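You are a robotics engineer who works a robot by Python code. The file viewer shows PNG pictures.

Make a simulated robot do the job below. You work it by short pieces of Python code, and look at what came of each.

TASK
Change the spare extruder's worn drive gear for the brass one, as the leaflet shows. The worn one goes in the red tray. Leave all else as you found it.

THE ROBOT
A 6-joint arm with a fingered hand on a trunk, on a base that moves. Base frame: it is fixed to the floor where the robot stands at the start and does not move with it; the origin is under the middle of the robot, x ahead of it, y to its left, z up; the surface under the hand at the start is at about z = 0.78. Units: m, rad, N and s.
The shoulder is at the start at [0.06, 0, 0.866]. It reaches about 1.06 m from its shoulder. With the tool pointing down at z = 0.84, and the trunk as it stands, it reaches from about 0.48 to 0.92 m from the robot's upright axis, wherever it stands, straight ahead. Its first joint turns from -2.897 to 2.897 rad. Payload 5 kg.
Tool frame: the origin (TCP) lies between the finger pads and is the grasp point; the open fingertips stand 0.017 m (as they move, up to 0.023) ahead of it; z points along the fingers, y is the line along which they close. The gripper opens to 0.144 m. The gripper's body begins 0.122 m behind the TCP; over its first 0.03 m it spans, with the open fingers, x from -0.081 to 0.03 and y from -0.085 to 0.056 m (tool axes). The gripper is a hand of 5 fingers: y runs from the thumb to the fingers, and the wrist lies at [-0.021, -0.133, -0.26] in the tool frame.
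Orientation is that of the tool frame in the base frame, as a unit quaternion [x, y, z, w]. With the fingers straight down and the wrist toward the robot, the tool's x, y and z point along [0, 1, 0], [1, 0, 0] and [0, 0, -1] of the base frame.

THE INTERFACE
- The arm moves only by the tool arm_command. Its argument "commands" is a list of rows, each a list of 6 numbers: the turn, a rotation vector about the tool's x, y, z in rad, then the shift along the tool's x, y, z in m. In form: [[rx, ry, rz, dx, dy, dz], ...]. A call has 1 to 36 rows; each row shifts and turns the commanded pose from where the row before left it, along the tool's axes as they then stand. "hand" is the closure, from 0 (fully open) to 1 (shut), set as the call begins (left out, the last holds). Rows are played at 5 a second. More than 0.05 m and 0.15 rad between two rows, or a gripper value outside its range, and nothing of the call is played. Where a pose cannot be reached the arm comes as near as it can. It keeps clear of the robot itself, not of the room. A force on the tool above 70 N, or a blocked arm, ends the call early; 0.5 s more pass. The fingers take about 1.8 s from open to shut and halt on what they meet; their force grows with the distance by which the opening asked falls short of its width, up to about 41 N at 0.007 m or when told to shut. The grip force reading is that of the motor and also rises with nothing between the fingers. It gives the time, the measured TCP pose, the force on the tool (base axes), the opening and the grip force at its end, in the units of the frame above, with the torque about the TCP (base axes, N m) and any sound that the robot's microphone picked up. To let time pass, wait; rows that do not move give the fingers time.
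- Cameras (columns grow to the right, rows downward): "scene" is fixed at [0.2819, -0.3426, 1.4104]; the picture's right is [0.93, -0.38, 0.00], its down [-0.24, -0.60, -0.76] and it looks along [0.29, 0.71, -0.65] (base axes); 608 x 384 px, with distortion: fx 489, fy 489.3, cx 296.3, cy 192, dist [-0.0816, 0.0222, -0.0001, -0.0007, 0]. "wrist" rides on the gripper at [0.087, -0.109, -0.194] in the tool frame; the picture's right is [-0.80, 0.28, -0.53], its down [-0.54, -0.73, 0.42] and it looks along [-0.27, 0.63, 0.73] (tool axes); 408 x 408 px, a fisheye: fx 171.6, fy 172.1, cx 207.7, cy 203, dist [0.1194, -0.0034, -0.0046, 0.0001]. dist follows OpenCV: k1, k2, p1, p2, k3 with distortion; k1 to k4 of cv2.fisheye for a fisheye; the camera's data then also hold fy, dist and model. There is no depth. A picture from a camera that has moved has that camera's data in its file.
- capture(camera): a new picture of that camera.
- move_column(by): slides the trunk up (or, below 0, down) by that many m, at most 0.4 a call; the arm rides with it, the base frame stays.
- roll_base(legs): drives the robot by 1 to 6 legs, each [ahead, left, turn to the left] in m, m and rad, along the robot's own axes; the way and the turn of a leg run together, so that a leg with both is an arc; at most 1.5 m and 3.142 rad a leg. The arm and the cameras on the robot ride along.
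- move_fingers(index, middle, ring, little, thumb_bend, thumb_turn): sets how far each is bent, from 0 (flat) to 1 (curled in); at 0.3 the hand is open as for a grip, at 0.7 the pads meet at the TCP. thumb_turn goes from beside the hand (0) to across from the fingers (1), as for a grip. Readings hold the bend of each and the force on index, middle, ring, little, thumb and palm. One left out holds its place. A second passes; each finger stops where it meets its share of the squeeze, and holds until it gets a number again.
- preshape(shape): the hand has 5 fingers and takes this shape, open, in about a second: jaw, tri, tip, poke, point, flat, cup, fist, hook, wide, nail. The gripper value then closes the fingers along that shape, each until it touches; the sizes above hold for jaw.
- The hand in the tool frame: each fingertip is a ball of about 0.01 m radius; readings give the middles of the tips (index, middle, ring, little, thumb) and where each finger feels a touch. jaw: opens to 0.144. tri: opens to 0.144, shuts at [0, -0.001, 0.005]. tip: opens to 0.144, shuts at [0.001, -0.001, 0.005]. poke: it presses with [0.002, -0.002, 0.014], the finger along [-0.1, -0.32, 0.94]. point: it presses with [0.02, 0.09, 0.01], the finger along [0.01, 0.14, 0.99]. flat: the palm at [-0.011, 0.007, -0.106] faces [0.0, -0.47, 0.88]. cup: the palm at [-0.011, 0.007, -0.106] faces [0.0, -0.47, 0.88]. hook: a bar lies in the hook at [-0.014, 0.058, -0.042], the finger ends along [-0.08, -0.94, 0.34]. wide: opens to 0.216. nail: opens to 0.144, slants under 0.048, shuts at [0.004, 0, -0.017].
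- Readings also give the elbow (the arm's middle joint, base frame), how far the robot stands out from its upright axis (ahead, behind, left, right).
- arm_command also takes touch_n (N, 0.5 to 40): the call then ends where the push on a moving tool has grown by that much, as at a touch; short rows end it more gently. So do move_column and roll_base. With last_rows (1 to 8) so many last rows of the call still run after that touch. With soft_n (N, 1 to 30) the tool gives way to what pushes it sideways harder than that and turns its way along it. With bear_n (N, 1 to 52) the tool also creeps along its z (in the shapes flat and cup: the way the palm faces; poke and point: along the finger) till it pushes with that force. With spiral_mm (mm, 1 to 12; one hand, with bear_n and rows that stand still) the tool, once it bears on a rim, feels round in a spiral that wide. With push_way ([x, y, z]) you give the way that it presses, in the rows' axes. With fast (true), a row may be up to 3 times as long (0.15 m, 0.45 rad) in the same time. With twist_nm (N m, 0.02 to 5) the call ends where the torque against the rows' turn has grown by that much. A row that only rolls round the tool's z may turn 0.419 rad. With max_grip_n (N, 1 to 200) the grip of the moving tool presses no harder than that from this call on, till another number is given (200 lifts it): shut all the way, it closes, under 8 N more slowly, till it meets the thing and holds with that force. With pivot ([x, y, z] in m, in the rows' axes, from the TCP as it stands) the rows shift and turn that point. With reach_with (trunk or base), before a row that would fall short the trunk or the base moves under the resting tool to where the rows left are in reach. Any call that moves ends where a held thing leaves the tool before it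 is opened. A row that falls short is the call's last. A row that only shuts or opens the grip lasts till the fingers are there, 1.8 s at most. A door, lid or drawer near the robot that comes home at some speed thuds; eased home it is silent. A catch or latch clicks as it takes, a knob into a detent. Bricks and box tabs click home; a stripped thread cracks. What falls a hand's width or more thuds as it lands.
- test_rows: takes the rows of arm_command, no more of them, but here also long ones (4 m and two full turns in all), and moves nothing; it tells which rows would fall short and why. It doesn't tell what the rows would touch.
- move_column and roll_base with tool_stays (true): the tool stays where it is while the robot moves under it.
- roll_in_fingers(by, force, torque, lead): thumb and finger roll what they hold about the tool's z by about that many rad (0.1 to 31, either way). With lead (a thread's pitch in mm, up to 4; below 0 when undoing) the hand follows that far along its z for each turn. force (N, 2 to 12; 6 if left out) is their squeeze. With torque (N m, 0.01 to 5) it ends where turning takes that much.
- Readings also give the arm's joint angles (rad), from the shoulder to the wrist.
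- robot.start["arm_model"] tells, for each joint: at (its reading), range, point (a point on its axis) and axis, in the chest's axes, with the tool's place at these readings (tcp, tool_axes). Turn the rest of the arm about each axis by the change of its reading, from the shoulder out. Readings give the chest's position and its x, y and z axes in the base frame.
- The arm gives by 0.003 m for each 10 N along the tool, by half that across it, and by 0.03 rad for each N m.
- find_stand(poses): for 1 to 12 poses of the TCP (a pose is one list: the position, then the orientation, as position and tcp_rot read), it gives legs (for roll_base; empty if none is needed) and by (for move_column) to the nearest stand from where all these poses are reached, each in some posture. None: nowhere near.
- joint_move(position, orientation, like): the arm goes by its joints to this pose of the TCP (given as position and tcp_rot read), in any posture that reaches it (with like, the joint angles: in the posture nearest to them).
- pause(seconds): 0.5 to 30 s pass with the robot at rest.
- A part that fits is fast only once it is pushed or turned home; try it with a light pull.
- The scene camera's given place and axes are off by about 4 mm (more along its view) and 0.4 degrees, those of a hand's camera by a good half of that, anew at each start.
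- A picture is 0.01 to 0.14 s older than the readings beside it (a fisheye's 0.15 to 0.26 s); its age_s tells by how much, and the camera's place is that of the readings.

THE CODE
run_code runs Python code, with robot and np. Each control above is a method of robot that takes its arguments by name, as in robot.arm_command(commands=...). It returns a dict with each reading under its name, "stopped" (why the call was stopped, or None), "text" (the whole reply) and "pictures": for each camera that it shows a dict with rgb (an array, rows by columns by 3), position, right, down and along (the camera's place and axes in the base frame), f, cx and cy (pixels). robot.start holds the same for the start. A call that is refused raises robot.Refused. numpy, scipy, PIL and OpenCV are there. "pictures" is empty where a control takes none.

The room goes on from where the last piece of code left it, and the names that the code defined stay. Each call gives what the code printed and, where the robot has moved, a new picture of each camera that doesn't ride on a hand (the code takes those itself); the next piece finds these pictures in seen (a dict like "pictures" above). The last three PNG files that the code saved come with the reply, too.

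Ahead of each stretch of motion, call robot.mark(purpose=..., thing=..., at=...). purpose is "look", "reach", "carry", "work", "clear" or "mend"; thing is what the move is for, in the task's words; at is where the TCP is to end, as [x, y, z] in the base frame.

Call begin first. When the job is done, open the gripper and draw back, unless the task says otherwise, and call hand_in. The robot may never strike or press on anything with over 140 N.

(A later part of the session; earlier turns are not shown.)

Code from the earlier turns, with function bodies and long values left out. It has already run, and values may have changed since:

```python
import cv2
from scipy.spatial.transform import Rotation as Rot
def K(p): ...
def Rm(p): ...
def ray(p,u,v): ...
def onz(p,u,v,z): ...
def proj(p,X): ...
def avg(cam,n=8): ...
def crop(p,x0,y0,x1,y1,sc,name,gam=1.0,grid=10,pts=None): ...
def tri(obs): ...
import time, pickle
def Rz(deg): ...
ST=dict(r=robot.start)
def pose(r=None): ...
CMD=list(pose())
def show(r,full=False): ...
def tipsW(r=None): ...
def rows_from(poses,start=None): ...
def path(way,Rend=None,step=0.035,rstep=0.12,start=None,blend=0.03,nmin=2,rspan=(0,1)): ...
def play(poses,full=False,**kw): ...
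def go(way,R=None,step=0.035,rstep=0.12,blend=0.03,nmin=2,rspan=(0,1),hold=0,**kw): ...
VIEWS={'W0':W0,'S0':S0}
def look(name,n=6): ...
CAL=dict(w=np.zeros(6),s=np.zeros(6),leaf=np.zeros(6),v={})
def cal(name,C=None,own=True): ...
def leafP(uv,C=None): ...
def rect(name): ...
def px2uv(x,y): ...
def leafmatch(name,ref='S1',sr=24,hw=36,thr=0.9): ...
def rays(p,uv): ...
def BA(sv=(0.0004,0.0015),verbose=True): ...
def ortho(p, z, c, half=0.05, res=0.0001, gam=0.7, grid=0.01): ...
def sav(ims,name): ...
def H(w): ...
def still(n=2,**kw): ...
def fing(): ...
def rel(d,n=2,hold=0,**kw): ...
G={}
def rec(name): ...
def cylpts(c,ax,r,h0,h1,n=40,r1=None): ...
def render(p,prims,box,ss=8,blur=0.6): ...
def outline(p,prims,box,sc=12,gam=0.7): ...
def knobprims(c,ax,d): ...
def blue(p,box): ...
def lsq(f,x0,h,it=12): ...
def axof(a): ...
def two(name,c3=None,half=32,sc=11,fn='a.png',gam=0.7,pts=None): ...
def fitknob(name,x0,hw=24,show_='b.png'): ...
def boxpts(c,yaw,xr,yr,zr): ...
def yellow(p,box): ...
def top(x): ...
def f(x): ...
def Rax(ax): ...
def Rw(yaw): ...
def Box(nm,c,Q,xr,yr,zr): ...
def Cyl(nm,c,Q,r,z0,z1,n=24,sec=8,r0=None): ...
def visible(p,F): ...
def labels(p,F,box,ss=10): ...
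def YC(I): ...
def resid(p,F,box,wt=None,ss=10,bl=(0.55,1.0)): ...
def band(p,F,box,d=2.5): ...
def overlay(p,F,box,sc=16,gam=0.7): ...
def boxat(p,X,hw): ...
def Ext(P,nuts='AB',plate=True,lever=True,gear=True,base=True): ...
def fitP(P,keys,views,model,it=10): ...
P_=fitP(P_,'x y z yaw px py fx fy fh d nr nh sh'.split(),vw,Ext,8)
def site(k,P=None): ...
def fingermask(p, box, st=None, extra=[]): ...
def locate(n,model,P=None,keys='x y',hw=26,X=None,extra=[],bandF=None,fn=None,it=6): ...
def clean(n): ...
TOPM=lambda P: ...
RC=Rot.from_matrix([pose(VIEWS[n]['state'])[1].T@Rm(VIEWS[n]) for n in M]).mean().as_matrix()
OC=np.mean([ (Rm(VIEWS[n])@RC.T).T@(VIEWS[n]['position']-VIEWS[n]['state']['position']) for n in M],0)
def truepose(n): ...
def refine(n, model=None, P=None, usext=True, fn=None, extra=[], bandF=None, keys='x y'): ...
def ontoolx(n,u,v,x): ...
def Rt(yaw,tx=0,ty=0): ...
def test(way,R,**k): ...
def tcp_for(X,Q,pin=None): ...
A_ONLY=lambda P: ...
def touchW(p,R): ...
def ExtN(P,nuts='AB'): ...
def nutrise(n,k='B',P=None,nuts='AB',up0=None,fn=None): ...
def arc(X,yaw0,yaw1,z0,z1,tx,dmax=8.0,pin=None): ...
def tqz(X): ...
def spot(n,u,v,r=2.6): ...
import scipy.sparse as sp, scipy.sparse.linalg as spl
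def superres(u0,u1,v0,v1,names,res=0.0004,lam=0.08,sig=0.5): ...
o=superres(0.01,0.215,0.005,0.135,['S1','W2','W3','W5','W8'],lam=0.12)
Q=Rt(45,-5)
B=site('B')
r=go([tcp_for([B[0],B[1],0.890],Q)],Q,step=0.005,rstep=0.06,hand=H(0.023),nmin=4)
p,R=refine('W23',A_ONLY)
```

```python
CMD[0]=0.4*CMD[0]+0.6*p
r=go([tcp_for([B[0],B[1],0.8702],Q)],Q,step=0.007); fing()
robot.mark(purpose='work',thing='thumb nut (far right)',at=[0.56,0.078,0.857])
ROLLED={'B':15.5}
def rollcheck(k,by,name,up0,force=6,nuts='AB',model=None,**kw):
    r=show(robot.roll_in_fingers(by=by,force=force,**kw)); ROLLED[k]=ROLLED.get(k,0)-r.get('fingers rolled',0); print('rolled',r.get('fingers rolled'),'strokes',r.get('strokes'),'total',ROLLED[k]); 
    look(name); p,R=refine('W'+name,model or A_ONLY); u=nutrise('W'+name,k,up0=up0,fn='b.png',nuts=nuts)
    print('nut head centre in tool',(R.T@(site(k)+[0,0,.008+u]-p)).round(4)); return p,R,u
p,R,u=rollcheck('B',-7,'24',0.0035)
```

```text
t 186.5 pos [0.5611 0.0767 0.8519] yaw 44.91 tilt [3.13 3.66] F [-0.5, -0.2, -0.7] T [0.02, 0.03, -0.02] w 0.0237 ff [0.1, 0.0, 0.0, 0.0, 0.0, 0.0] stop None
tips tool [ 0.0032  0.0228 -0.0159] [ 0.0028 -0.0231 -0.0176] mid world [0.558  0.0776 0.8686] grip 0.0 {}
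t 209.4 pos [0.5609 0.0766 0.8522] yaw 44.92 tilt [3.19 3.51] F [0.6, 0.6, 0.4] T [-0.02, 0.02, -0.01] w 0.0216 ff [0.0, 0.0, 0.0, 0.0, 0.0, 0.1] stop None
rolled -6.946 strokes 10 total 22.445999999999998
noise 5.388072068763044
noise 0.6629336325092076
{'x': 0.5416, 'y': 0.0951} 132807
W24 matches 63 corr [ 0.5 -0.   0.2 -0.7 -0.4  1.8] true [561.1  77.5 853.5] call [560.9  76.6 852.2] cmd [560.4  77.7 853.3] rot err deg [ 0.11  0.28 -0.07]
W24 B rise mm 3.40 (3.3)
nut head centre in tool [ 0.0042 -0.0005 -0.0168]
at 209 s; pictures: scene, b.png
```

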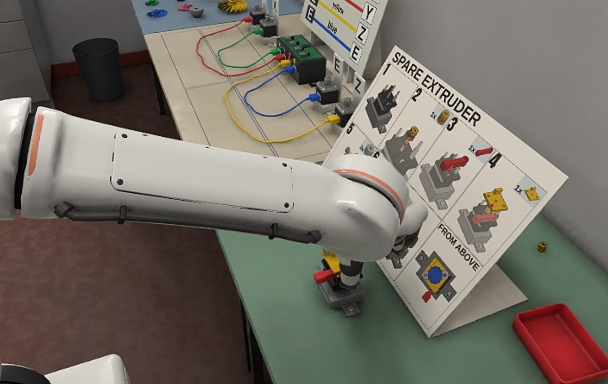

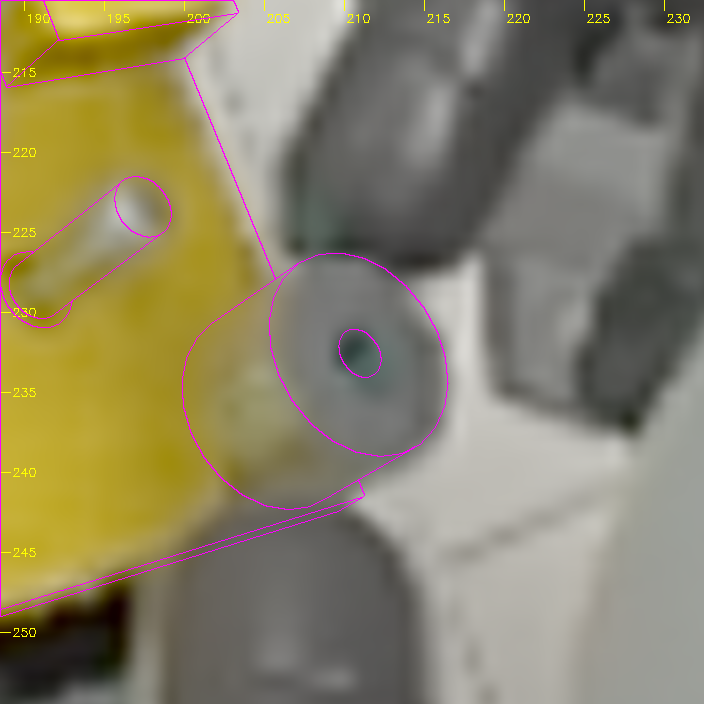

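```python
r=go([CMD[0]+[-0.0003,0.0002,0.001]],nmin=1)
p,R,u=rollcheck('B',-8,'25',0.0046)
```

```text
t 210.3 pos [0.5599 0.0771 0.8535] yaw 44.92 tilt [3.19 3.51] F [0.8, 0.0, 0.7] T [-0.01, 0.0, -0.01] w 0.0222 ff [0.0, 0.0, 0.0, 0.1, 0.1, 0.0] stop None
t 236.9 pos [0.5599 0.0771 0.8535] yaw 44.92 tilt [3.19 3.51] F [-0.9, -0.1, -0.9] T [-0.03, 0.0, -0.04] w 0.0216 ff [0.1, 0.0, 0.0, 0.0, 0.0, 0.0] stop None
rolled -7.941 strokes 12 total 30.386999999999997
noise 3.7022918167331045
noise 0.6639498420928559
{'x': 0.5419, 'y': 0.0949} 124086
W25 matches 63 corr [ 0.4  1.4  1.   2.2 -0.1 -0.2] true [560.8  77.7 854.5] call [559.9  77.1 853.5] cmd [560.1  77.9 854.3] rot err deg [ 0.08  0.28 -0.04]
W25 B rise mm 3.41 (3.6)
nut head centre in tool [ 0.0039 -0.0004 -0.0158]
at 237 s; pictures: scene, b.png
```

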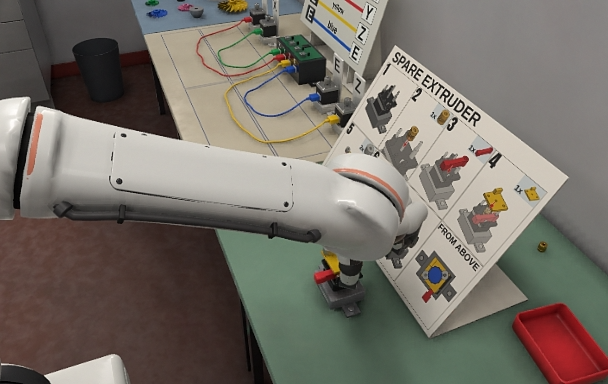

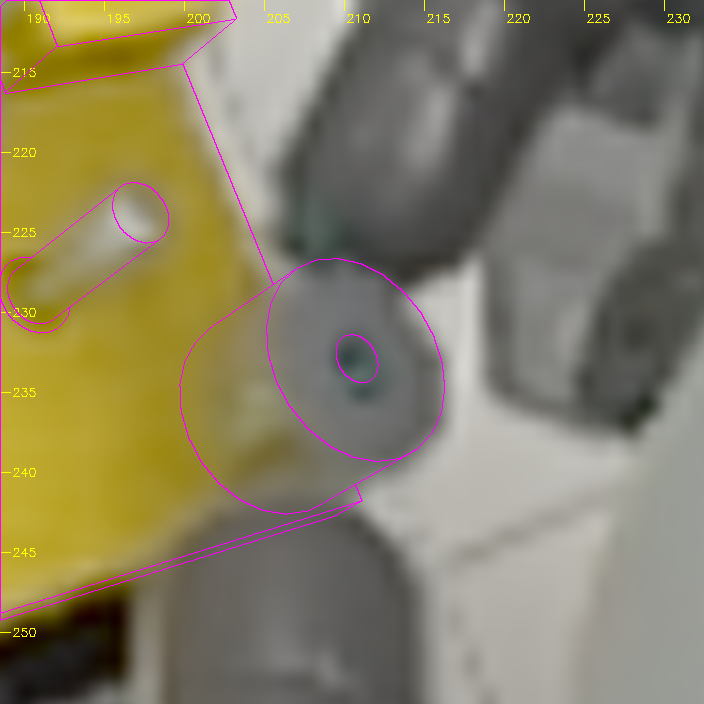

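```python
r=still(1,hand=1,max_grip_n=6); fing()
r=go([CMD[0]+[0,0,0.003]],nmin=3,hold=2); fing()
look('26'); p,R=refine('W26',A_ONLY); u=nutrise('W26','B',up0=0.0055,fn='b.png'); touchW(p,R)
```

```text
t 238.2 pos [0.5604 0.0775 0.8533] yaw 44.92 tilt [3.19 3.51] F [1.4, 2.4, -0.3] T [-0.05, -0.01, -0.02] w 0.0135 ff [5.3, 0.0, 0.1, 0.1, 3.0, 0.0] stop None
tips tool [ 0.004   0.0164 -0.0158] [ 0.003  -0.0172 -0.018 ] mid world [0.5567 0.0787 0.8701] grip 5.7 {'mean force': [0.99, 0.6, 0.06], 'touch': [[0.0024, 0.0087, -0.0162], None, None, None, [0.005, -0.0086, -0.0178]]}
t 239.5 pos [0.5613 0.0778 0.8575] yaw 44.92 tilt [3.19 3.51] F [1.8, 0.7, -1.2] T [-0.08, 0.0, 0.01] w 0.0129 ff [5.4, 0.0, 0.0, 0.0, 3.4, 0.0] stop None
tips tool [ 0.004   0.0164 -0.0158] [ 0.003  -0.0172 -0.018 ] mid world [0.5576 0.079  0.8743] grip 6.4 {'mean force': [0.98, 1.26, -0.83], 'touch': [[0.0027, 0.0089, -0.0162], None, None, None, [0.0052, -0.008, -0.0181]]}
noise 3.6140767107926592
noise 0.6632225510578932
{'x': 0.5416, 'y': 0.0949} 108769
W26 matches 62 corr [ 1.3 -0.2  0.5  0.5  0.3 -0.2] true [561.5  77.8 857.4] call [561.3  77.8 857.5] cmd [560.1  77.9 857.3] rot err deg [ 0.07  0.3  -0.02]
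W26 B rise mm 6.25 (6.1)
touch world [array([0.565 , 0.085 , 0.8743]), array([0.5512, 0.0747, 0.8748])]
at 239 s; pictures: scene, b.png
```

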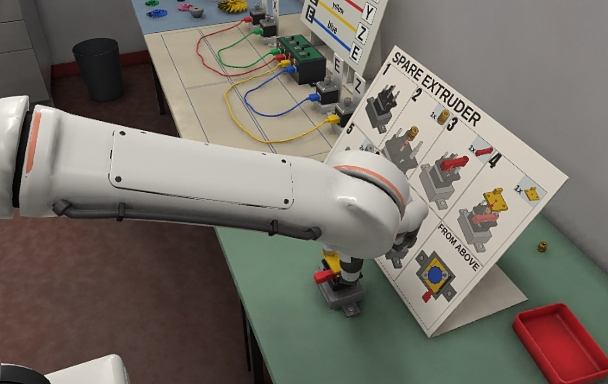

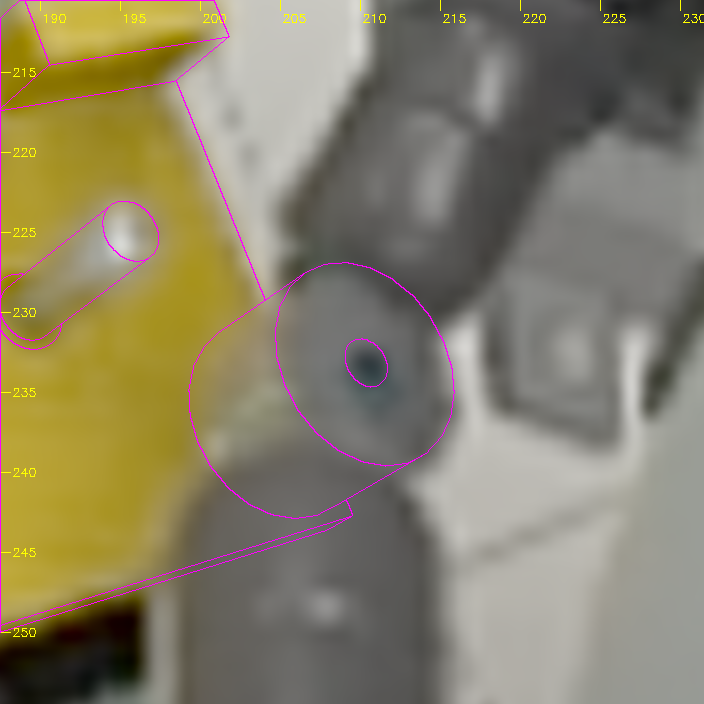

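```python
robot.mark(purpose='carry',thing='thumb nut (far right)',at=[0.485,0.26,0.776])
CMD[0]=p.copy()
c0=CMD[0].copy()
r=go([c0+Q@[0,0.0005,0]+[0,0,0.012]],step=0.004); fing()
PARK={'B':np.array([0.48,0.26])}
t=tcp_for([*PARK['B'],0.800],Q)
r=go([[c0[0],c0[1],0.905],[t[0],t[1],0.905],t],blend=0.05,step=0.035); fing()
look('27'); two('27',pose()[0]+[0,0,.017],30,12,gam=.6)
```

```text
t 240.7 pos [0.5599 0.0774 0.8684] yaw 44.92 tilt [3.19 3.51] F [0.7, -0.3, 0.4] T [0.03, 0.01, 0.02] w 0.0127 ff [4.4, 0.1, 0.0, 0.1, 4.5, 0.0] stop None
tips tool [ 0.0041  0.0164 -0.0161] [ 0.003  -0.0172 -0.018 ] mid world [0.5562 0.0786 0.8854] grip 5.7 {'touch': [[0.003, 0.0091, -0.0156], None, None, None, [0.0059, -0.0076, -0.0183]]}
t 243.6 pos [0.4828 0.2583 0.7814] yaw 44.92 tilt [3.19 3.51] F [-0.2, 0.7, -0.5] T [0.01, 0.03, 0.03] w 0.0127 ff [4.5, 0.1, 0.0, 0.1, 4.4, 0.0] stop None
tips tool [ 0.0041  0.0164 -0.0161] [ 0.003  -0.0172 -0.018 ] mid world [0.4791 0.2595 0.7984] grip 6.0 {'touch': [[0.0033, 0.0085, -0.016], None, None, None, [0.0047, -0.0082, -0.0179]]}
noise 2.956945144207835
noise 0.6632330455735199
at 244 s; pictures: scene, a.png
```

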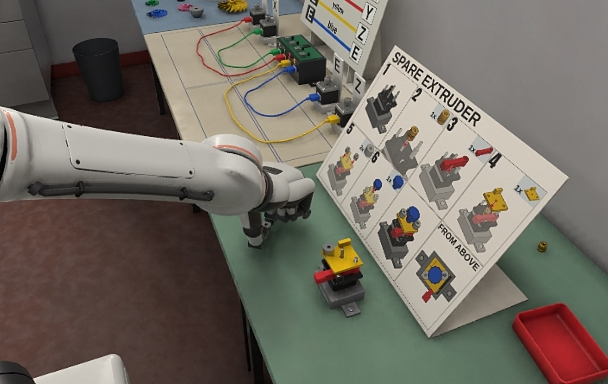

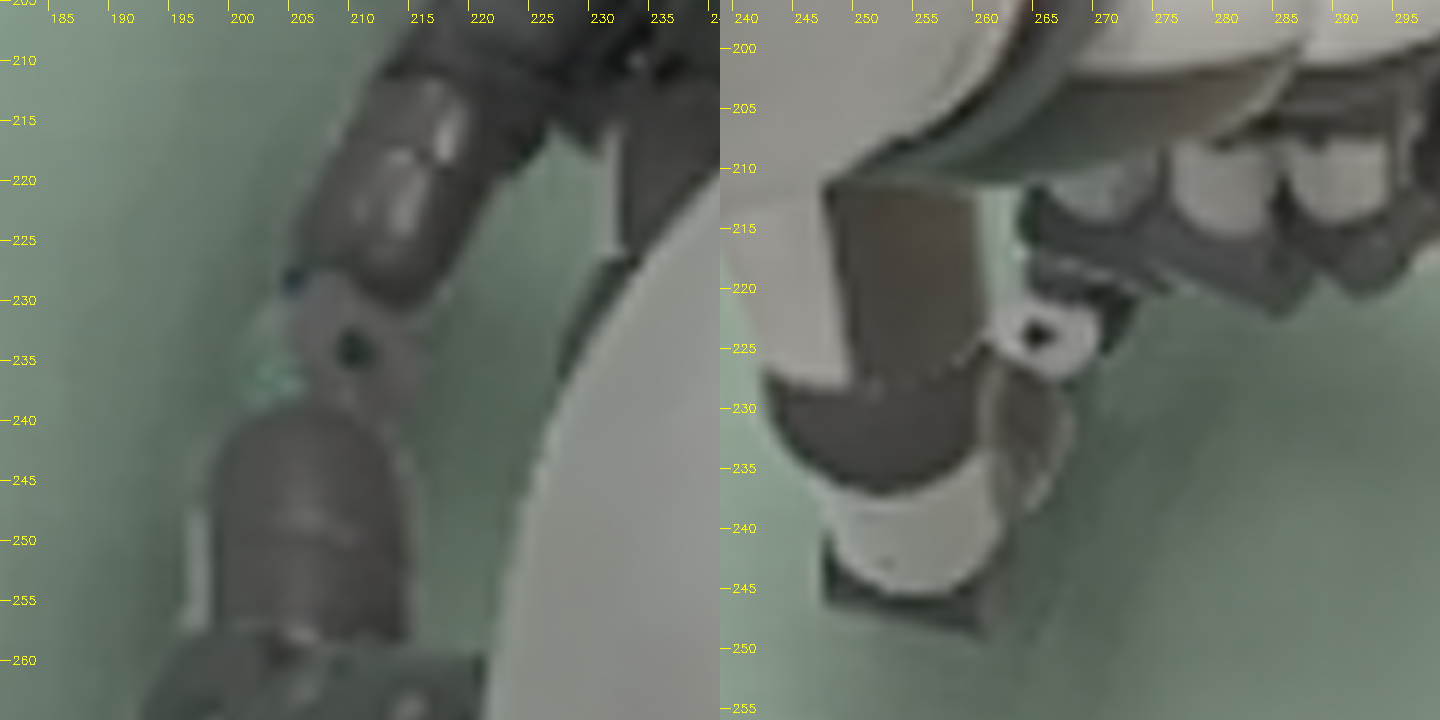

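```python
def settle(zend,touch=2.0,step=0.0015,**kw):
    c0,Q0=CMD[0].copy(),CMD[1].copy(); n=int(np.ceil(abs(c0[2]-zend)/step))
    r=play([(np.r_[c0[:2],c0[2]+(zend-c0[2])*(i+1)/n],Q0) for i in range(n)],touch_n=touch,**kw)
    if r['stopped']: CMD[:]=np.r_[c0[:2],r['position'][2]],Q0
    return r
r=settle(0.770); fing()
look('28'); p,R=refine('W28'); touchW(p,R); two('28',p+[0,0,.017],30,12,gam=.6)
```

```text
t 245.7 pos [0.4823 0.2572 0.7738] yaw 44.92 tilt [3.19 3.51] F [-0.4, -0.2, 0.3] T [0.04, 0.0, -0.01] w 0.0122 ff [5.2, 0.0, 0.0, 0.0, 4.9, 0.0] stop stopped in row 8: the force on the tool changed by as much as was asked; the commanded pose now lies on the row's line, as far along as the tool got
tips tool [ 0.005   0.0157 -0.0149] [ 0.0037 -0.0169 -0.0193] mid world [0.4779 0.2588 0.7908] grip 6.5 {'touch': [[0.0039, 0.0097, -0.0154], None, None, None, [0.0049, -0.0073, -0.0176]]}
noise 3.512272627852478
noise 0.6629247474594754
W28 matches 33 corr [ 0.1  0.3 -0.9 -0.5  0.1  0. ] true [482.5 259.3 773.5] call [482.3 257.2 773.8] cmd [483.5 258.6 773.8] rot err deg [ 0.11  0.21 -0.1 ]
touch world [array([0.4857, 0.2679, 0.7897]), array([0.4729, 0.2565, 0.7904])]
at 246 s; pictures: scene, a.png
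```

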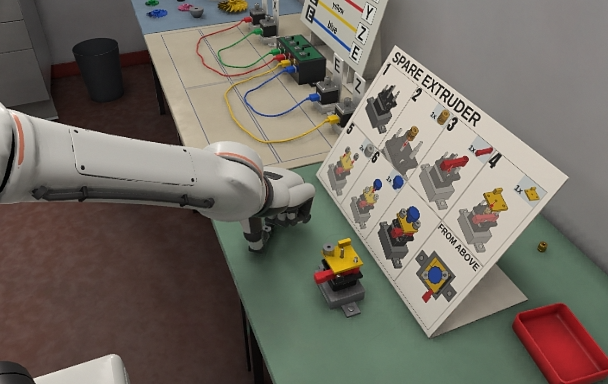

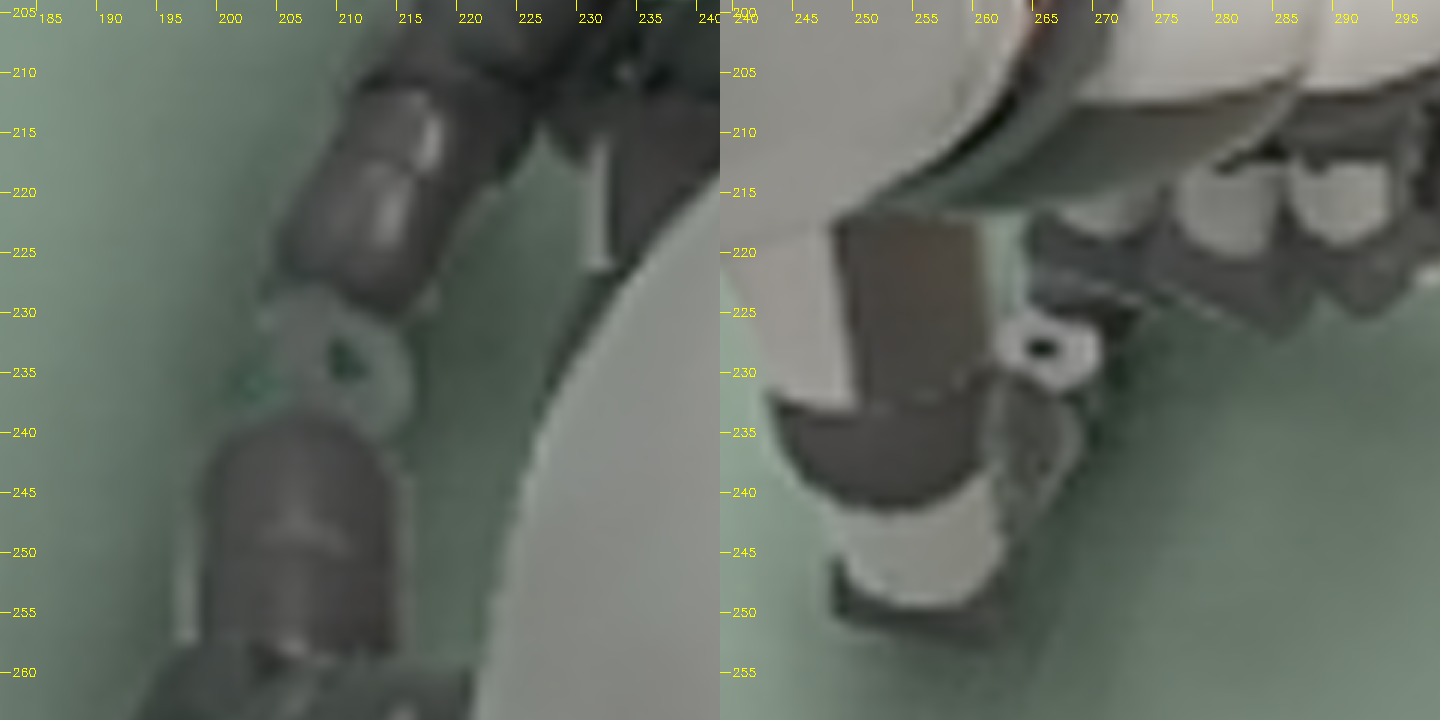

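```python
CMD[0]=p.copy(); G['Bpark']=dict(p=p.copy(),R=R.copy())
robot.mark(purpose='clear',thing='thumb nut (far right)',at=[0.483,0.259,0.80])
r=still(2,hand=H(0.021)); fing()
robot.mark(purpose='reach',thing='thumb nut (near left)',at=[0.53,0.11,0.853])
A=site('A'); QA=Rt(65,-5); t=tcp_for([A[0],A[1],0.889],QA); c0=CMD[0].copy()
r=go([[c0[0],c0[1],0.89],[t[0],t[1]+0.02,0.895],t],QA,blend=0.04,step=0.03,rspan=(0.2,0.9),hand=H(0.0235)); fing()
NONE=lambda P:Ext(P,nuts='',lever=False,base=False)+Cyl('sB',site('B',P),np.eye(3),.0025,0,.0095)
A_ONLY=lambda P:Ext(P,nuts='A',lever=False,base=False)+Cyl('sB',site('B',P),np.eye(3),.0025,0,.0095)
look('29'); p,R=refine('W29',A_ONLY,fn='b.png'); print('A in tool',(R.T@(site('A')+[0,0,.01]-p)).round(4))
two('29',np.r_[PARK['B'],0.79],20,16,gam=.6)
```

```text
t 247.1 pos [0.4824 0.2573 0.7739] yaw 44.92 tilt [3.19 3.51] F [-0.2, 0.5, 0.1] T [-0.02, 0.0, 0.05] w 0.0202 ff [0.1, 0.0, 0.0, 0.0, 0.4, 0.1] stop None
tips tool [ 0.0035  0.0207 -0.0144] [ 0.0025 -0.0215 -0.0186] mid world [0.4791 0.2581 0.7903] grip 0.0 {'mean force': [-0.1, -0.03, 0.27], 'touch': [None, None, None, None, [0.0026, -0.0223, -0.0082]]}
t 249.8 pos [0.53   0.1089 0.8721] yaw 64.56 tilt [1.81 4.4 ] F [-0.1, -0.6, 0.5] T [0.03, 0.0, -0.03] w 0.0255 ff [0.0, 0.0, 0.0, 0.0, 0.0, 0.0] stop None
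tips tool [ 0.0038  0.0228 -0.0162] [ 0.0027 -0.0243 -0.0175] mid world [0.5262 0.1083 0.8888] grip 0.0 {}
noise 2.017939087774234
noise 0.6628026218653328
{'x': 0.5421, 'y': 0.0961} 22889
W29 matches 35 corr [ 0.5  2.3  1.3  4.6 -3.2  2.8] true [531.1 112.2 874.4] call [530.  108.9 872.1] cmd [530.7 110.4 872.1] rot err deg [ 0.34  0.23 -0.15]
A in tool [ 0.0031 -0.0038  0.0052]
at 250 s; pictures: scene, b.png, a.png
```

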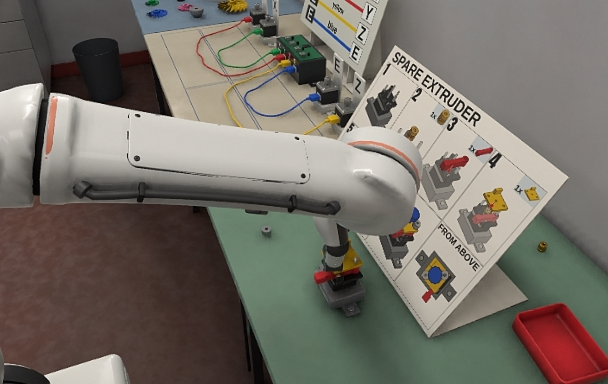

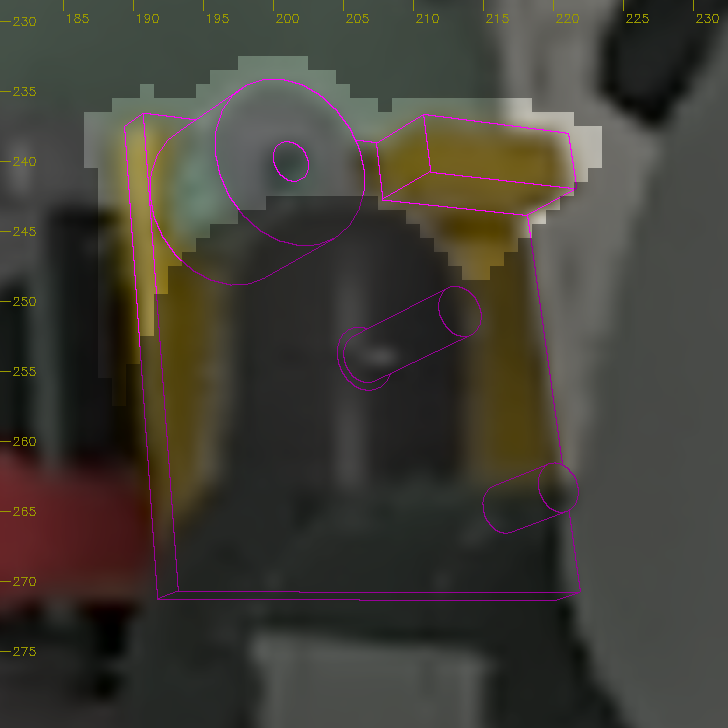

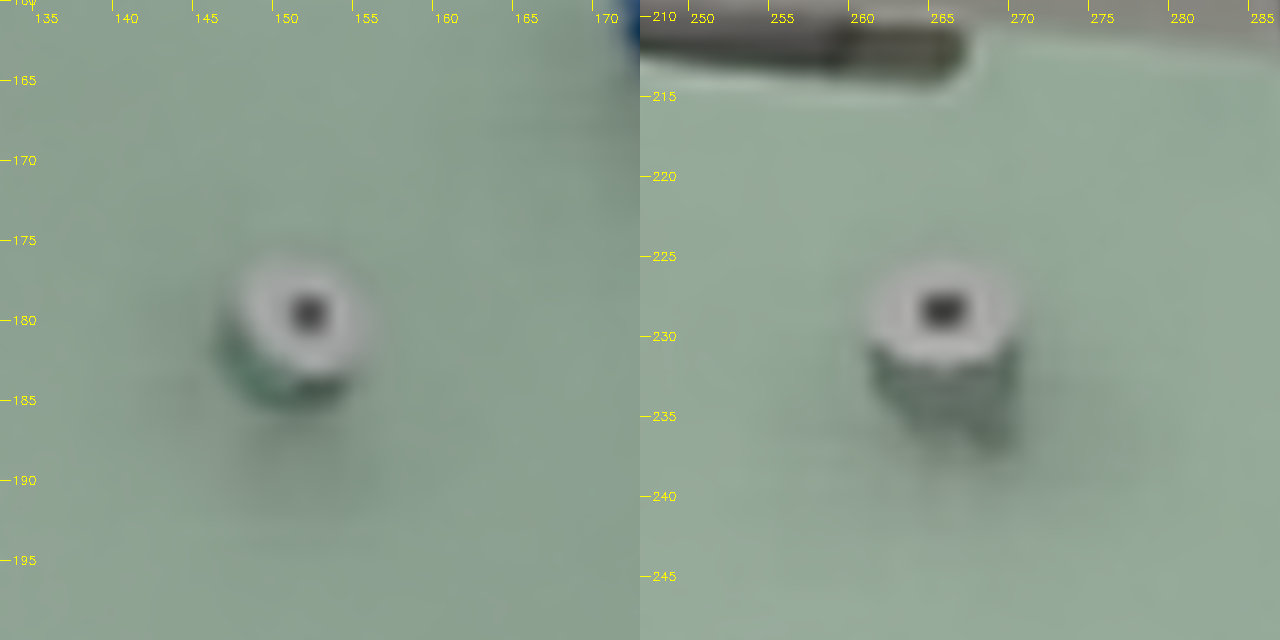

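```python
def camtool():
    x=CAL['w']; return OC+RC@x[:3], RC@Rot.from_rotvec(x[3:]).as_matrix()
def camat(p,R,n='W2'):
    o,C=camtool(); q=dict(VIEWS[n]); q['position']=p+R@o; q['right'],q['down'],q['along']=(R@C).T; return q
print(spot('W29',201.3,240,2.4))
c=camat(*CMD,'W29'); print('pred A top',proj(c,site('A')+[0,0,.0125]),'onz',onz(c,201.3,240.0,0.8713),site('A'))
print('parked nut',tri([(cal('S29'),spot('S29',266,228.4)[:2]),(cal('W29'),spot('W29',152.3,179.6,2.2)[:2])]))
print('parked nut cmd',tri([(cal('S29'),spot('S29',266,228.4)[:2]),(c,spot('W29',152.3,179.6,2.2)[:2])]))
sav([overlay(c,A_ONLY(P_),(180,222,230,278),14,.45),overlay(cal('W29'),A_ONLY(P_),(180,222,230,278),14,.45)],'a.png')
```

```text
(np.float64(200.7), np.float64(240.48), 22)
pred A top [[202.0753396  238.44635078]] onz [0.52530714 0.10813248 0.8713    ] [0.52685322 0.11051176 0.85881753]
parked nut (array([0.47514622, 0.25116092, 0.80204113]), [array([ 0.23, -0.05]), array([-0.21, -0.07])])
parked nut cmd (array([0.46238328, 0.21323026, 0.84100558]), [array([ 0.07, -0.02]), array([-0.08, -0.02])])
at 250 s; pictures: a.png
```

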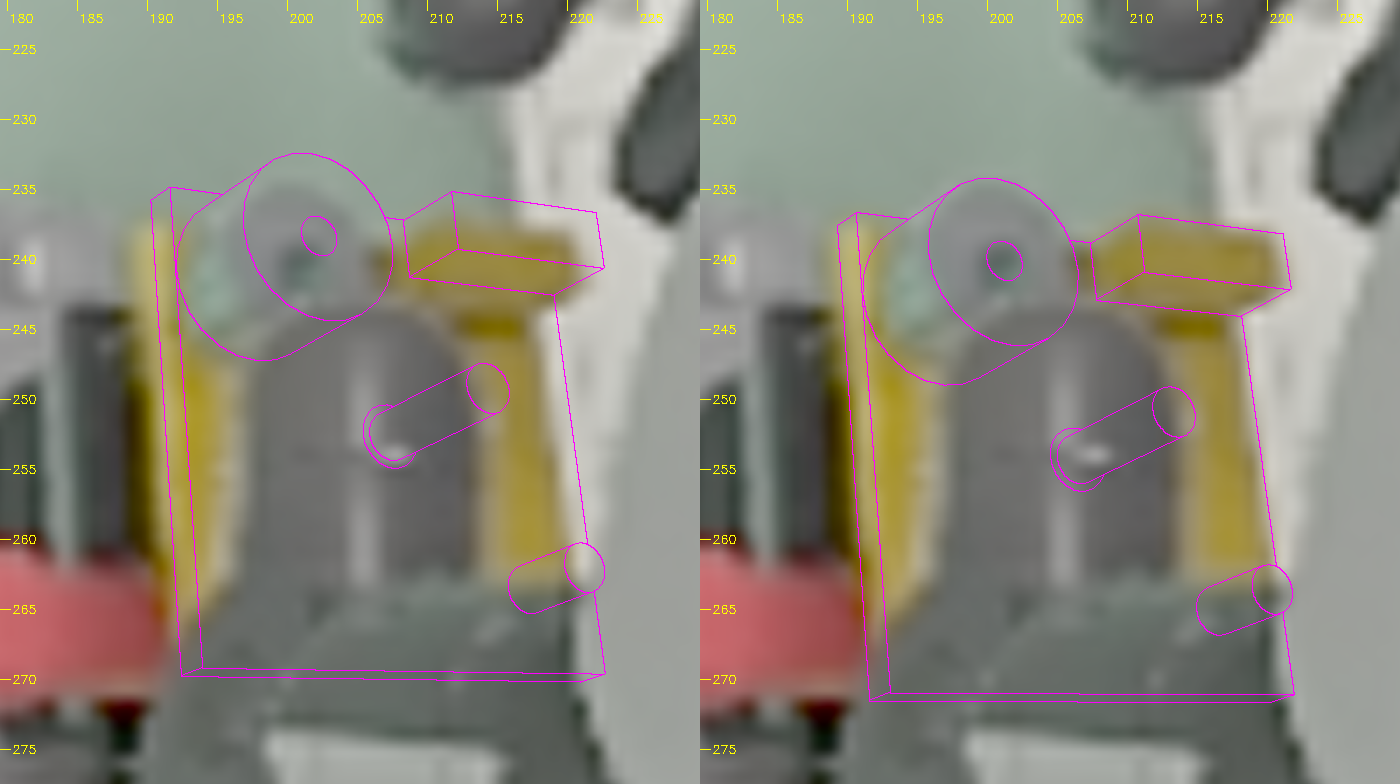

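```python
CMD[:]=p+np.array([0.0006,0.0005,-0.0006]),QA
t=tcp_for([A[0],A[1],0.8735],QA)
r=go([[t[0],t[1],0.868],t],step=0.006,blend=0.004); fing()
r=settle(t[2]-0.007,step=0.001); fing()
look('30'); p,R=refine('W30',A_ONLY,fn='b.png'); print('A in tool',(R.T@(site('A')+[0,0,.01]-p)).round(4)); touchW(p,R)
two('30',site('A'),30,12,gam=.5)
```

```text
t 250.9 pos [0.5297 0.1076 0.856 ] yaw 64.78 tilt [1.69 4.43] F [0.3, 0.8, -0.1] T [0.05, 0.03, -0.02] w 0.0255 ff [0.1, 0.0, 0.0, 0.0, 0.0, 0.0] stop None
tips tool [ 0.0038  0.0228 -0.0162] [ 0.0027 -0.0243 -0.0175] mid world [0.5259 0.107  0.8728] grip 0.0 {}
t 252.7 pos [0.5302 0.1064 0.852 ] yaw 64.67 tilt [1.76 4.18] F [-0.1, 0.5, 0.5] T [-0.02, 0.01, -0.01] w 0.0255 ff [0.3, 0.0, 0.1, 0.0, 0.3, 0.1] stop stopped in row 6: the force on the tool changed by as much as was asked; the commanded pose now lies on the row's line, as far along as the tool got
tips tool [ 0.0038  0.0228 -0.0162] [ 0.0033 -0.0236 -0.0183] mid world [0.5263 0.1063 0.8692] grip 0.1 {'touch': [None, None, None, None, [0.0, -0.0228, -0.0067]]}
noise 2.6579101775191947
noise 0.6631069532555603
{'x': 0.542, 'y': 0.0949} 22689
W30 matches 43 corr [ 0.3  0.7 -0.4  2.4 -0.3 -1.6] true [529.4 108.  852.2] call [530.2 106.4 852. ] cmd [530.7 110.4 852. ] rot err deg [-0.12  0.4  -0.35]
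A in tool [ 0.0034  0.0025 -0.0164]
touch world [array([0.5194, 0.087 , 0.857 ])]
at 253 s; pictures: scene, b.png, a.png
```

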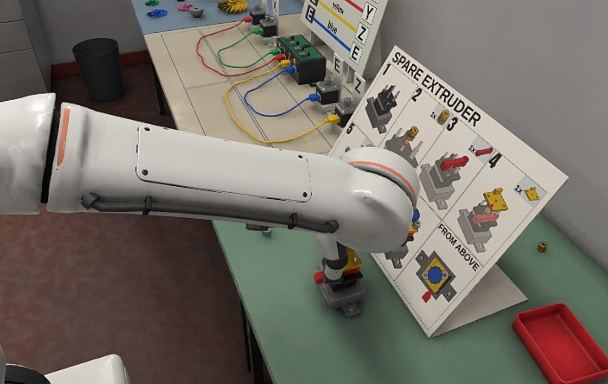

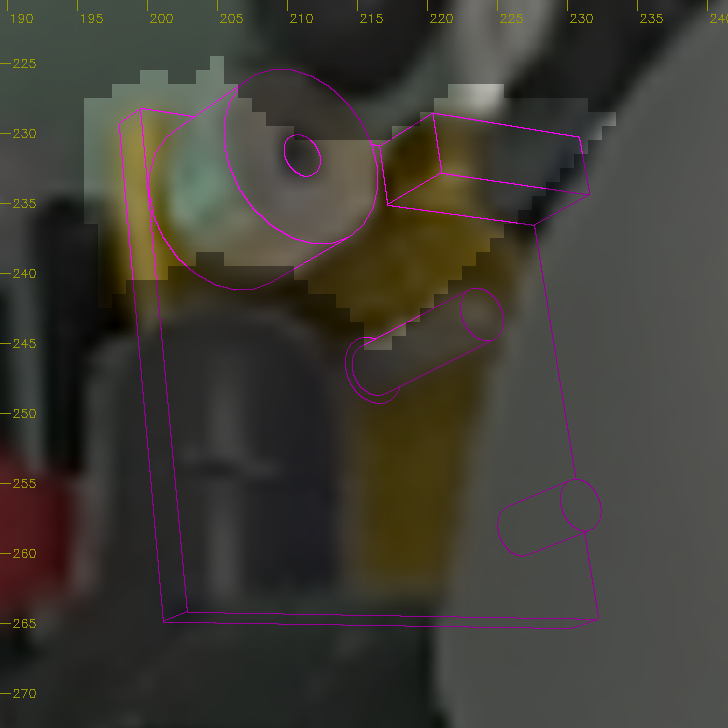

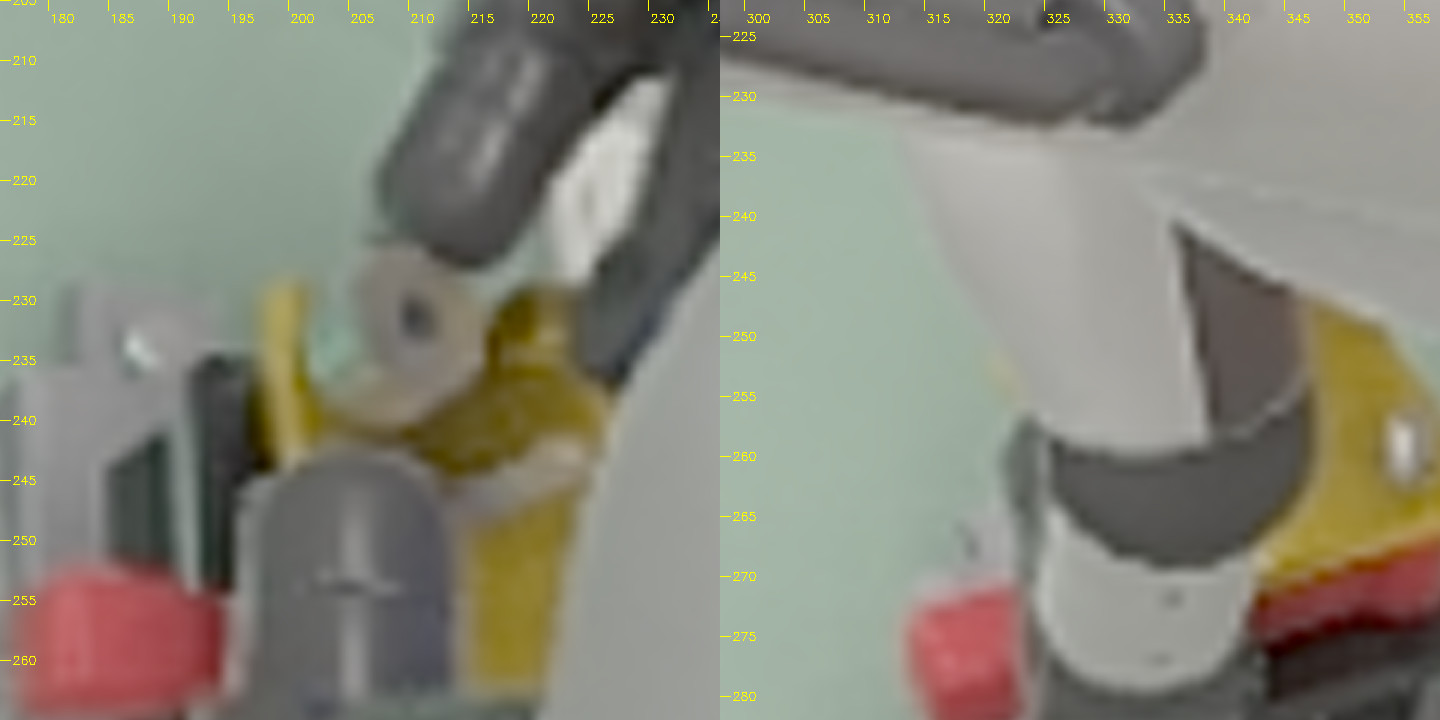

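```python
def avg(cam,n=6):
    a=[robot.capture(camera=cam)['pictures'][cam] for i in range(n+2)]
    if cam=='wrist':
        g=[cv2.GaussianBlur(x['rgb'].astype(np.float32).mean(2),(0,0),1.2)[100:300,100:300] for x in a]
        d=[round(float(np.std(x/x.mean()-g[-1]/g[-1].mean())*100),2) for x in g[:-1]]
        if max(d)>2*min(d): print('frame diffs',d)
    a=a[2:]; p=dict(a[-1]); p['rgb']=np.mean([x['rgb'].astype(float) for x in a],0); return p
def look(name,n=6):
    time.sleep(0.6); s=avg('scene',n); w=avg('wrist',n)
    w['state']=s['state']={k:v for k,v in ST['r'].items() if k!='pictures'}
    VIEWS['W'+name]=w; VIEWS['S'+name]=s; return w,s
look('31'); p,R=refine('W31',A_ONLY); print('A in tool',(R.T@(site('A')+[0,0,.01]-p)).round(4))
print(spot('W30',211,231.5,2.4),spot('W31',211,231.5,2.4))
CMD[0]=p.copy()
t=tcp_for([A[0],A[1],0.8697],QA)
r=go([t],nmin=2); fing()
look('32'); p,R=refine('W32',A_ONLY); print('A in tool',(R.T@(site('A')+[0,0,.01]-p)).round(4))
```

```text
{'x': 0.542, 'y': 0.0949} 22848
W31 matches 43 corr [ 0.3  0.7 -0.4  2.4 -0.4 -1.6] true [529.4 108.  852.2] call [530.2 106.4 852. ] cmd [530.7 110.4 852. ] rot err deg [-0.12  0.4  -0.35]
A in tool [ 0.0034  0.0025 -0.0164]
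(np.float64(210.67), np.float64(231.47), 33) (np.float64(210.65), np.float64(231.45), 33)
t 253.5 pos [0.5309 0.109  0.8532] yaw 64.78 tilt [1.78 4.3 ] F [-0.6, 0.0, 0.2] T [0.0, -0.01, 0.02] w 0.0258 ff [0.1, 0.0, 0.0, 0.0, 0.2, 0.0] stop None
tips tool [ 0.0038  0.0228 -0.0162] [ 0.0037 -0.0236 -0.0179] mid world [0.5268 0.109  0.8702] grip 0.1 {}
frame diffs [0.52, 0.6, 0.33, 0.32, 0.47, 0.65, 0.35]
{'x': 0.5421, 'y': 0.0949} 16540
W32 matches 43 corr [-0.4  1.  -1.4  0.  -0.4 -0.6] true [530.5 110.4 852.4] call [530.9 109.  853.2] cmd [530.7 110.4 852.8] rot err deg [-0.11  0.4  -0.33]
A in tool [ 0.0034 -0.0001 -0.0165]
at 253 s; pictures: scene
```

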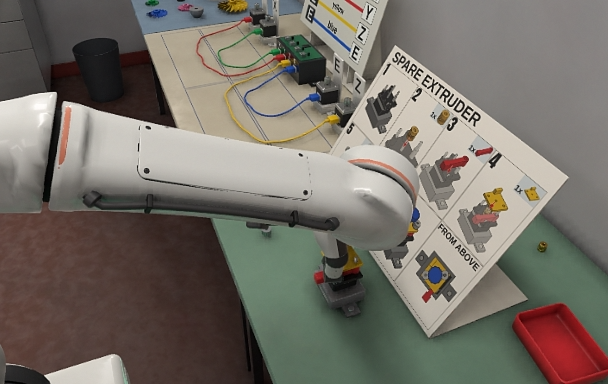

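```python
robot.mark(purpose='work',thing='thumb nut (near left)',at=[0.531,0.110,0.855])
p,R,u=rollcheck('A',-7,'33',0.001,force=9,nuts='A'); print(ST['r']['text'][-200:]); fing()
```

```text
t 278.4 pos [0.5312 0.1094 0.853 ] yaw 64.78 tilt [1.78 4.3 ] F [0.1, -0.2, 0.1] T [-0.03, -0.01, -0.04] w 0.0237 ff [0.0, 0.0, 0.0, 0.0, 0.0, 0.1] stop None
rolled -6.981 strokes 11 total 6.981
{'x': 0.5425, 'y': 0.0953} 16443
W33 matches 42 corr [-0.4  1.  -1.4  0.5 -1.6 -0.3] true [530.8 110.6 852. ] call [531.2 109.4 853. ] cmd [530.7 110.4 852.8] rot err deg [-0.05  0.32 -0.33]
W33 A rise mm 0.84 (0.8)
nut head centre in tool [ 0.0036 -0.0004 -0.0157]
0.002]
stands out: [0.622, 0.319, 0.319, 0.319]
chest position: [0.0013, 0.0001, 0.866]
chest axes: [[1.0, 0.0, -0.0007], [0.0, 1.0, -0.0005], [0.0007, 0.0005, 1.0]]
fingers rolled: -6.981
strokes: 11
tips tool [ 0.0038  0.0228 -0.0162] [ 0.0032 -0.0214 -0.019 ] mid world [0.5278 0.1102 0.8706] grip 0.1 {'mean force': [0.55, 0.59, 0.17]}
at 278 s; pictures: scene, b.png
```

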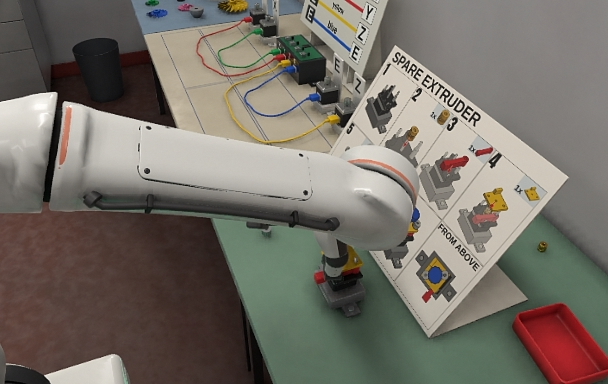

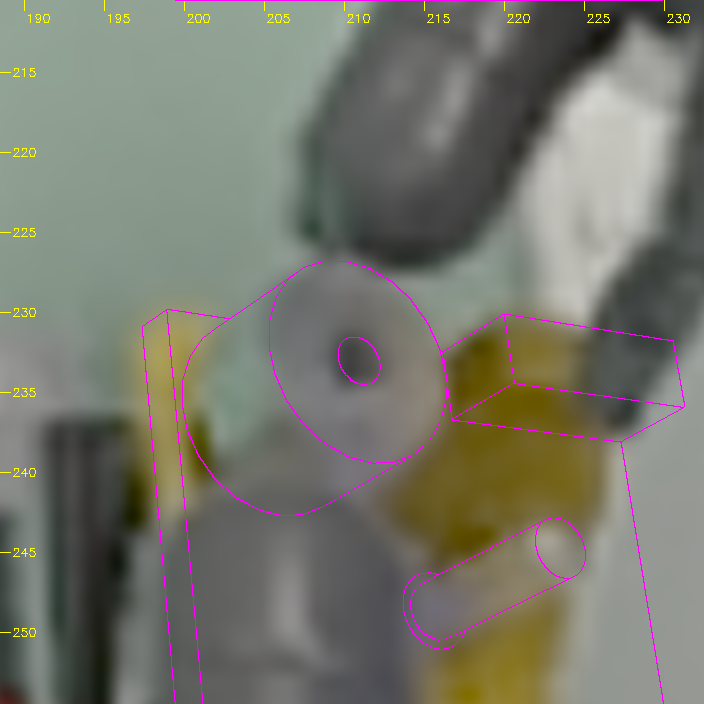

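```python
p32,R32=truepose('W32')
def fixpose(n,p,R):
    # set a view's correction so that its tool pose is (p,R)
    CAL['v'][n]=np.zeros(6); p0,R0=truepose(n); CAL['v'][n]=np.r_[p-p0,Rot.from_matrix(R@R0.T).as_rotvec()]
fixpose('W33',p32,R32); print(nutrise('W32','A',nuts='A'),nutrise('W33','A',nuts='A',up0=.001))
for i,nm in enumerate(('34','35')):
    r=show(robot.roll_in_fingers(by=-7.5,force=6)); ROLLED['A']-=r['fingers rolled']; print(r['fingers rolled'],r['strokes'],ROLLED['A'])
    look(nm); fixpose('W'+nm,p32,R32); u=nutrise('W'+nm,'A',nuts='A',up0=.0022+i*.001,fn='b.png')
    if r['stopped']: break
fing()
```

```text
W32 A rise mm -0.05 (0.0)
W33 A rise mm 0.91 (1.0)
-4.9099851507500874e-05 0.0009058461094958673
t 305.1 pos [0.5312 0.1092 0.8529] yaw 64.67 tilt [1.79 4.29] F [-0.9, 0.1, 0.1] T [-0.03, 0.02, 0.03] w 0.0217 ff [0.0, 0.0, 0.1, 0.0, 0.0, 0.1] stop None
-7.47 12 14.451
W34 A rise mm 1.91 (2.0)
t 331.6 pos [0.5312 0.1092 0.8529] yaw 64.67 tilt [1.79 4.29] F [-0.4, -0.5, 0.6] T [0.03, -0.02, -0.03] w 0.0211 ff [0.0, 0.0, 0.0, 0.0, 0.0, 0.0] stop None
-7.487 12 21.938000000000002
W35 A rise mm 2.72 (2.8)
tips tool [ 0.0036  0.0221 -0.0158] [ 0.0037 -0.0218 -0.0178] mid world [0.5274 0.1096 0.8697] grip 0.0 {'mean force': [1.17, 2.0, -0.02]}
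at 332 s; pictures: scene, b.png
```

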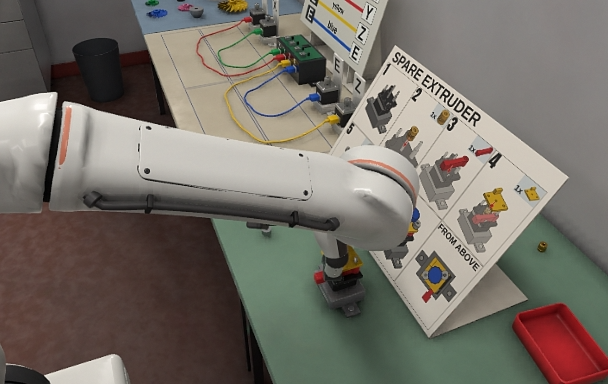

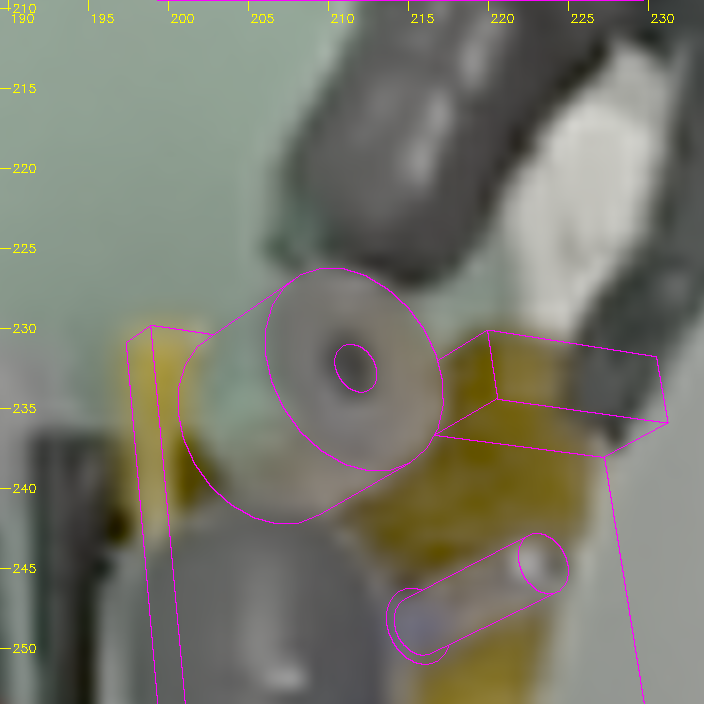

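```python
CMD[0]=p32.copy()
r=go([CMD[0]+[0,0,0.002]],nmin=1)
r=show(robot.roll_in_fingers(by=-6.5,force=6)); ROLLED['A']-=r['fingers rolled']; print(r['fingers rolled'],r['strokes'],ROLLED['A'])
r=still(1,hand=1,max_grip_n=6); fing()
r=go([CMD[0]+[0,0,0.003]],nmin=3,hold=2); fing()
NOA=lambda P:Ext(P,nuts='',lever=False,base=False)
look('36'); p,R=refine('W36'); u=nutrise('W36','A',nuts='A',up0=0.0055,fn='b.png'); touchW(p,R)
```

```text
t 332.3 pos [0.5313 0.1095 0.8535] yaw 64.67 tilt [1.79 4.29] F [0.6, 0.0, -0.1] T [0.01, -0.04, -0.01] w 0.0239 ff [0.0, 0.0, 0.0, 0.1, 0.0, 0.0] stop None
t 355.3 pos [0.5317 0.1097 0.8538] yaw 64.67 tilt [1.79 4.29] F [0.0, -0.1, -0.2] T [-0.01, -0.01, -0.01] w 0.0224 ff [0.0, 0.0, 0.0, 0.1, 0.0, 0.0] stop None
-6.493 10 28.431000000000004
t 356.6 pos [0.5321 0.1112 0.8555] yaw 64.56 tilt [1.65 4.2 ] F [2.1, 3.1, 0.0] T [-0.03, 0.0, 0.0] w 0.0144 ff [6.1, 0.0, 0.1, 0.1, 2.5, 0.0] stop None
tips tool [ 0.0031  0.0173 -0.0156] [ 0.003  -0.0168 -0.019 ] mid world [0.529  0.1115 0.8728] grip 5.8 {'mean force': [0.92, 1.4, 0.13], 'touch': [[0.0055, 0.0098, -0.0157], None, None, None, [0.0019, -0.0073, -0.0178]]}
t 357.8 pos [0.5297 0.1102 0.8573] yaw 64.56 tilt [1.65 4.2 ] F [0.6, 3.6, -1.1] T [-0.07, 0.03, 0.0] w 0.0135 ff [5.6, 0.1, 0.0, 0.0, 1.6, 0.0] stop None
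tips tool [ 0.0048  0.017  -0.0145] [ 0.0029 -0.0174 -0.0186] mid world [0.5257 0.1105 0.8738] grip 6.0 {'mean force': [1.31, 3.82, -0.56], 'touch': [[0.0043, 0.0094, -0.0153], None, None, None, [0.0032, -0.0078, -0.0179]]}
frame diffs [0.3, 0.3, 0.58, 0.55, 0.36, 0.29, 0.28]
W36 matches 41 corr [-0.1  0.5 -0.1  2.8 -0.5 -1.9] true [530.1 111.7 856.8] call [529.7 110.2 857.3] cmd [530.5 110.4 857.4] rot err deg [-0.16  0.51 -0.32]
W36 A rise mm 4.66 (4.7)
touch world [array([0.5298, 0.1208, 0.8729]), array([0.5234, 0.1047, 0.8741])]
at 358 s; pictures: scene, b.png
```

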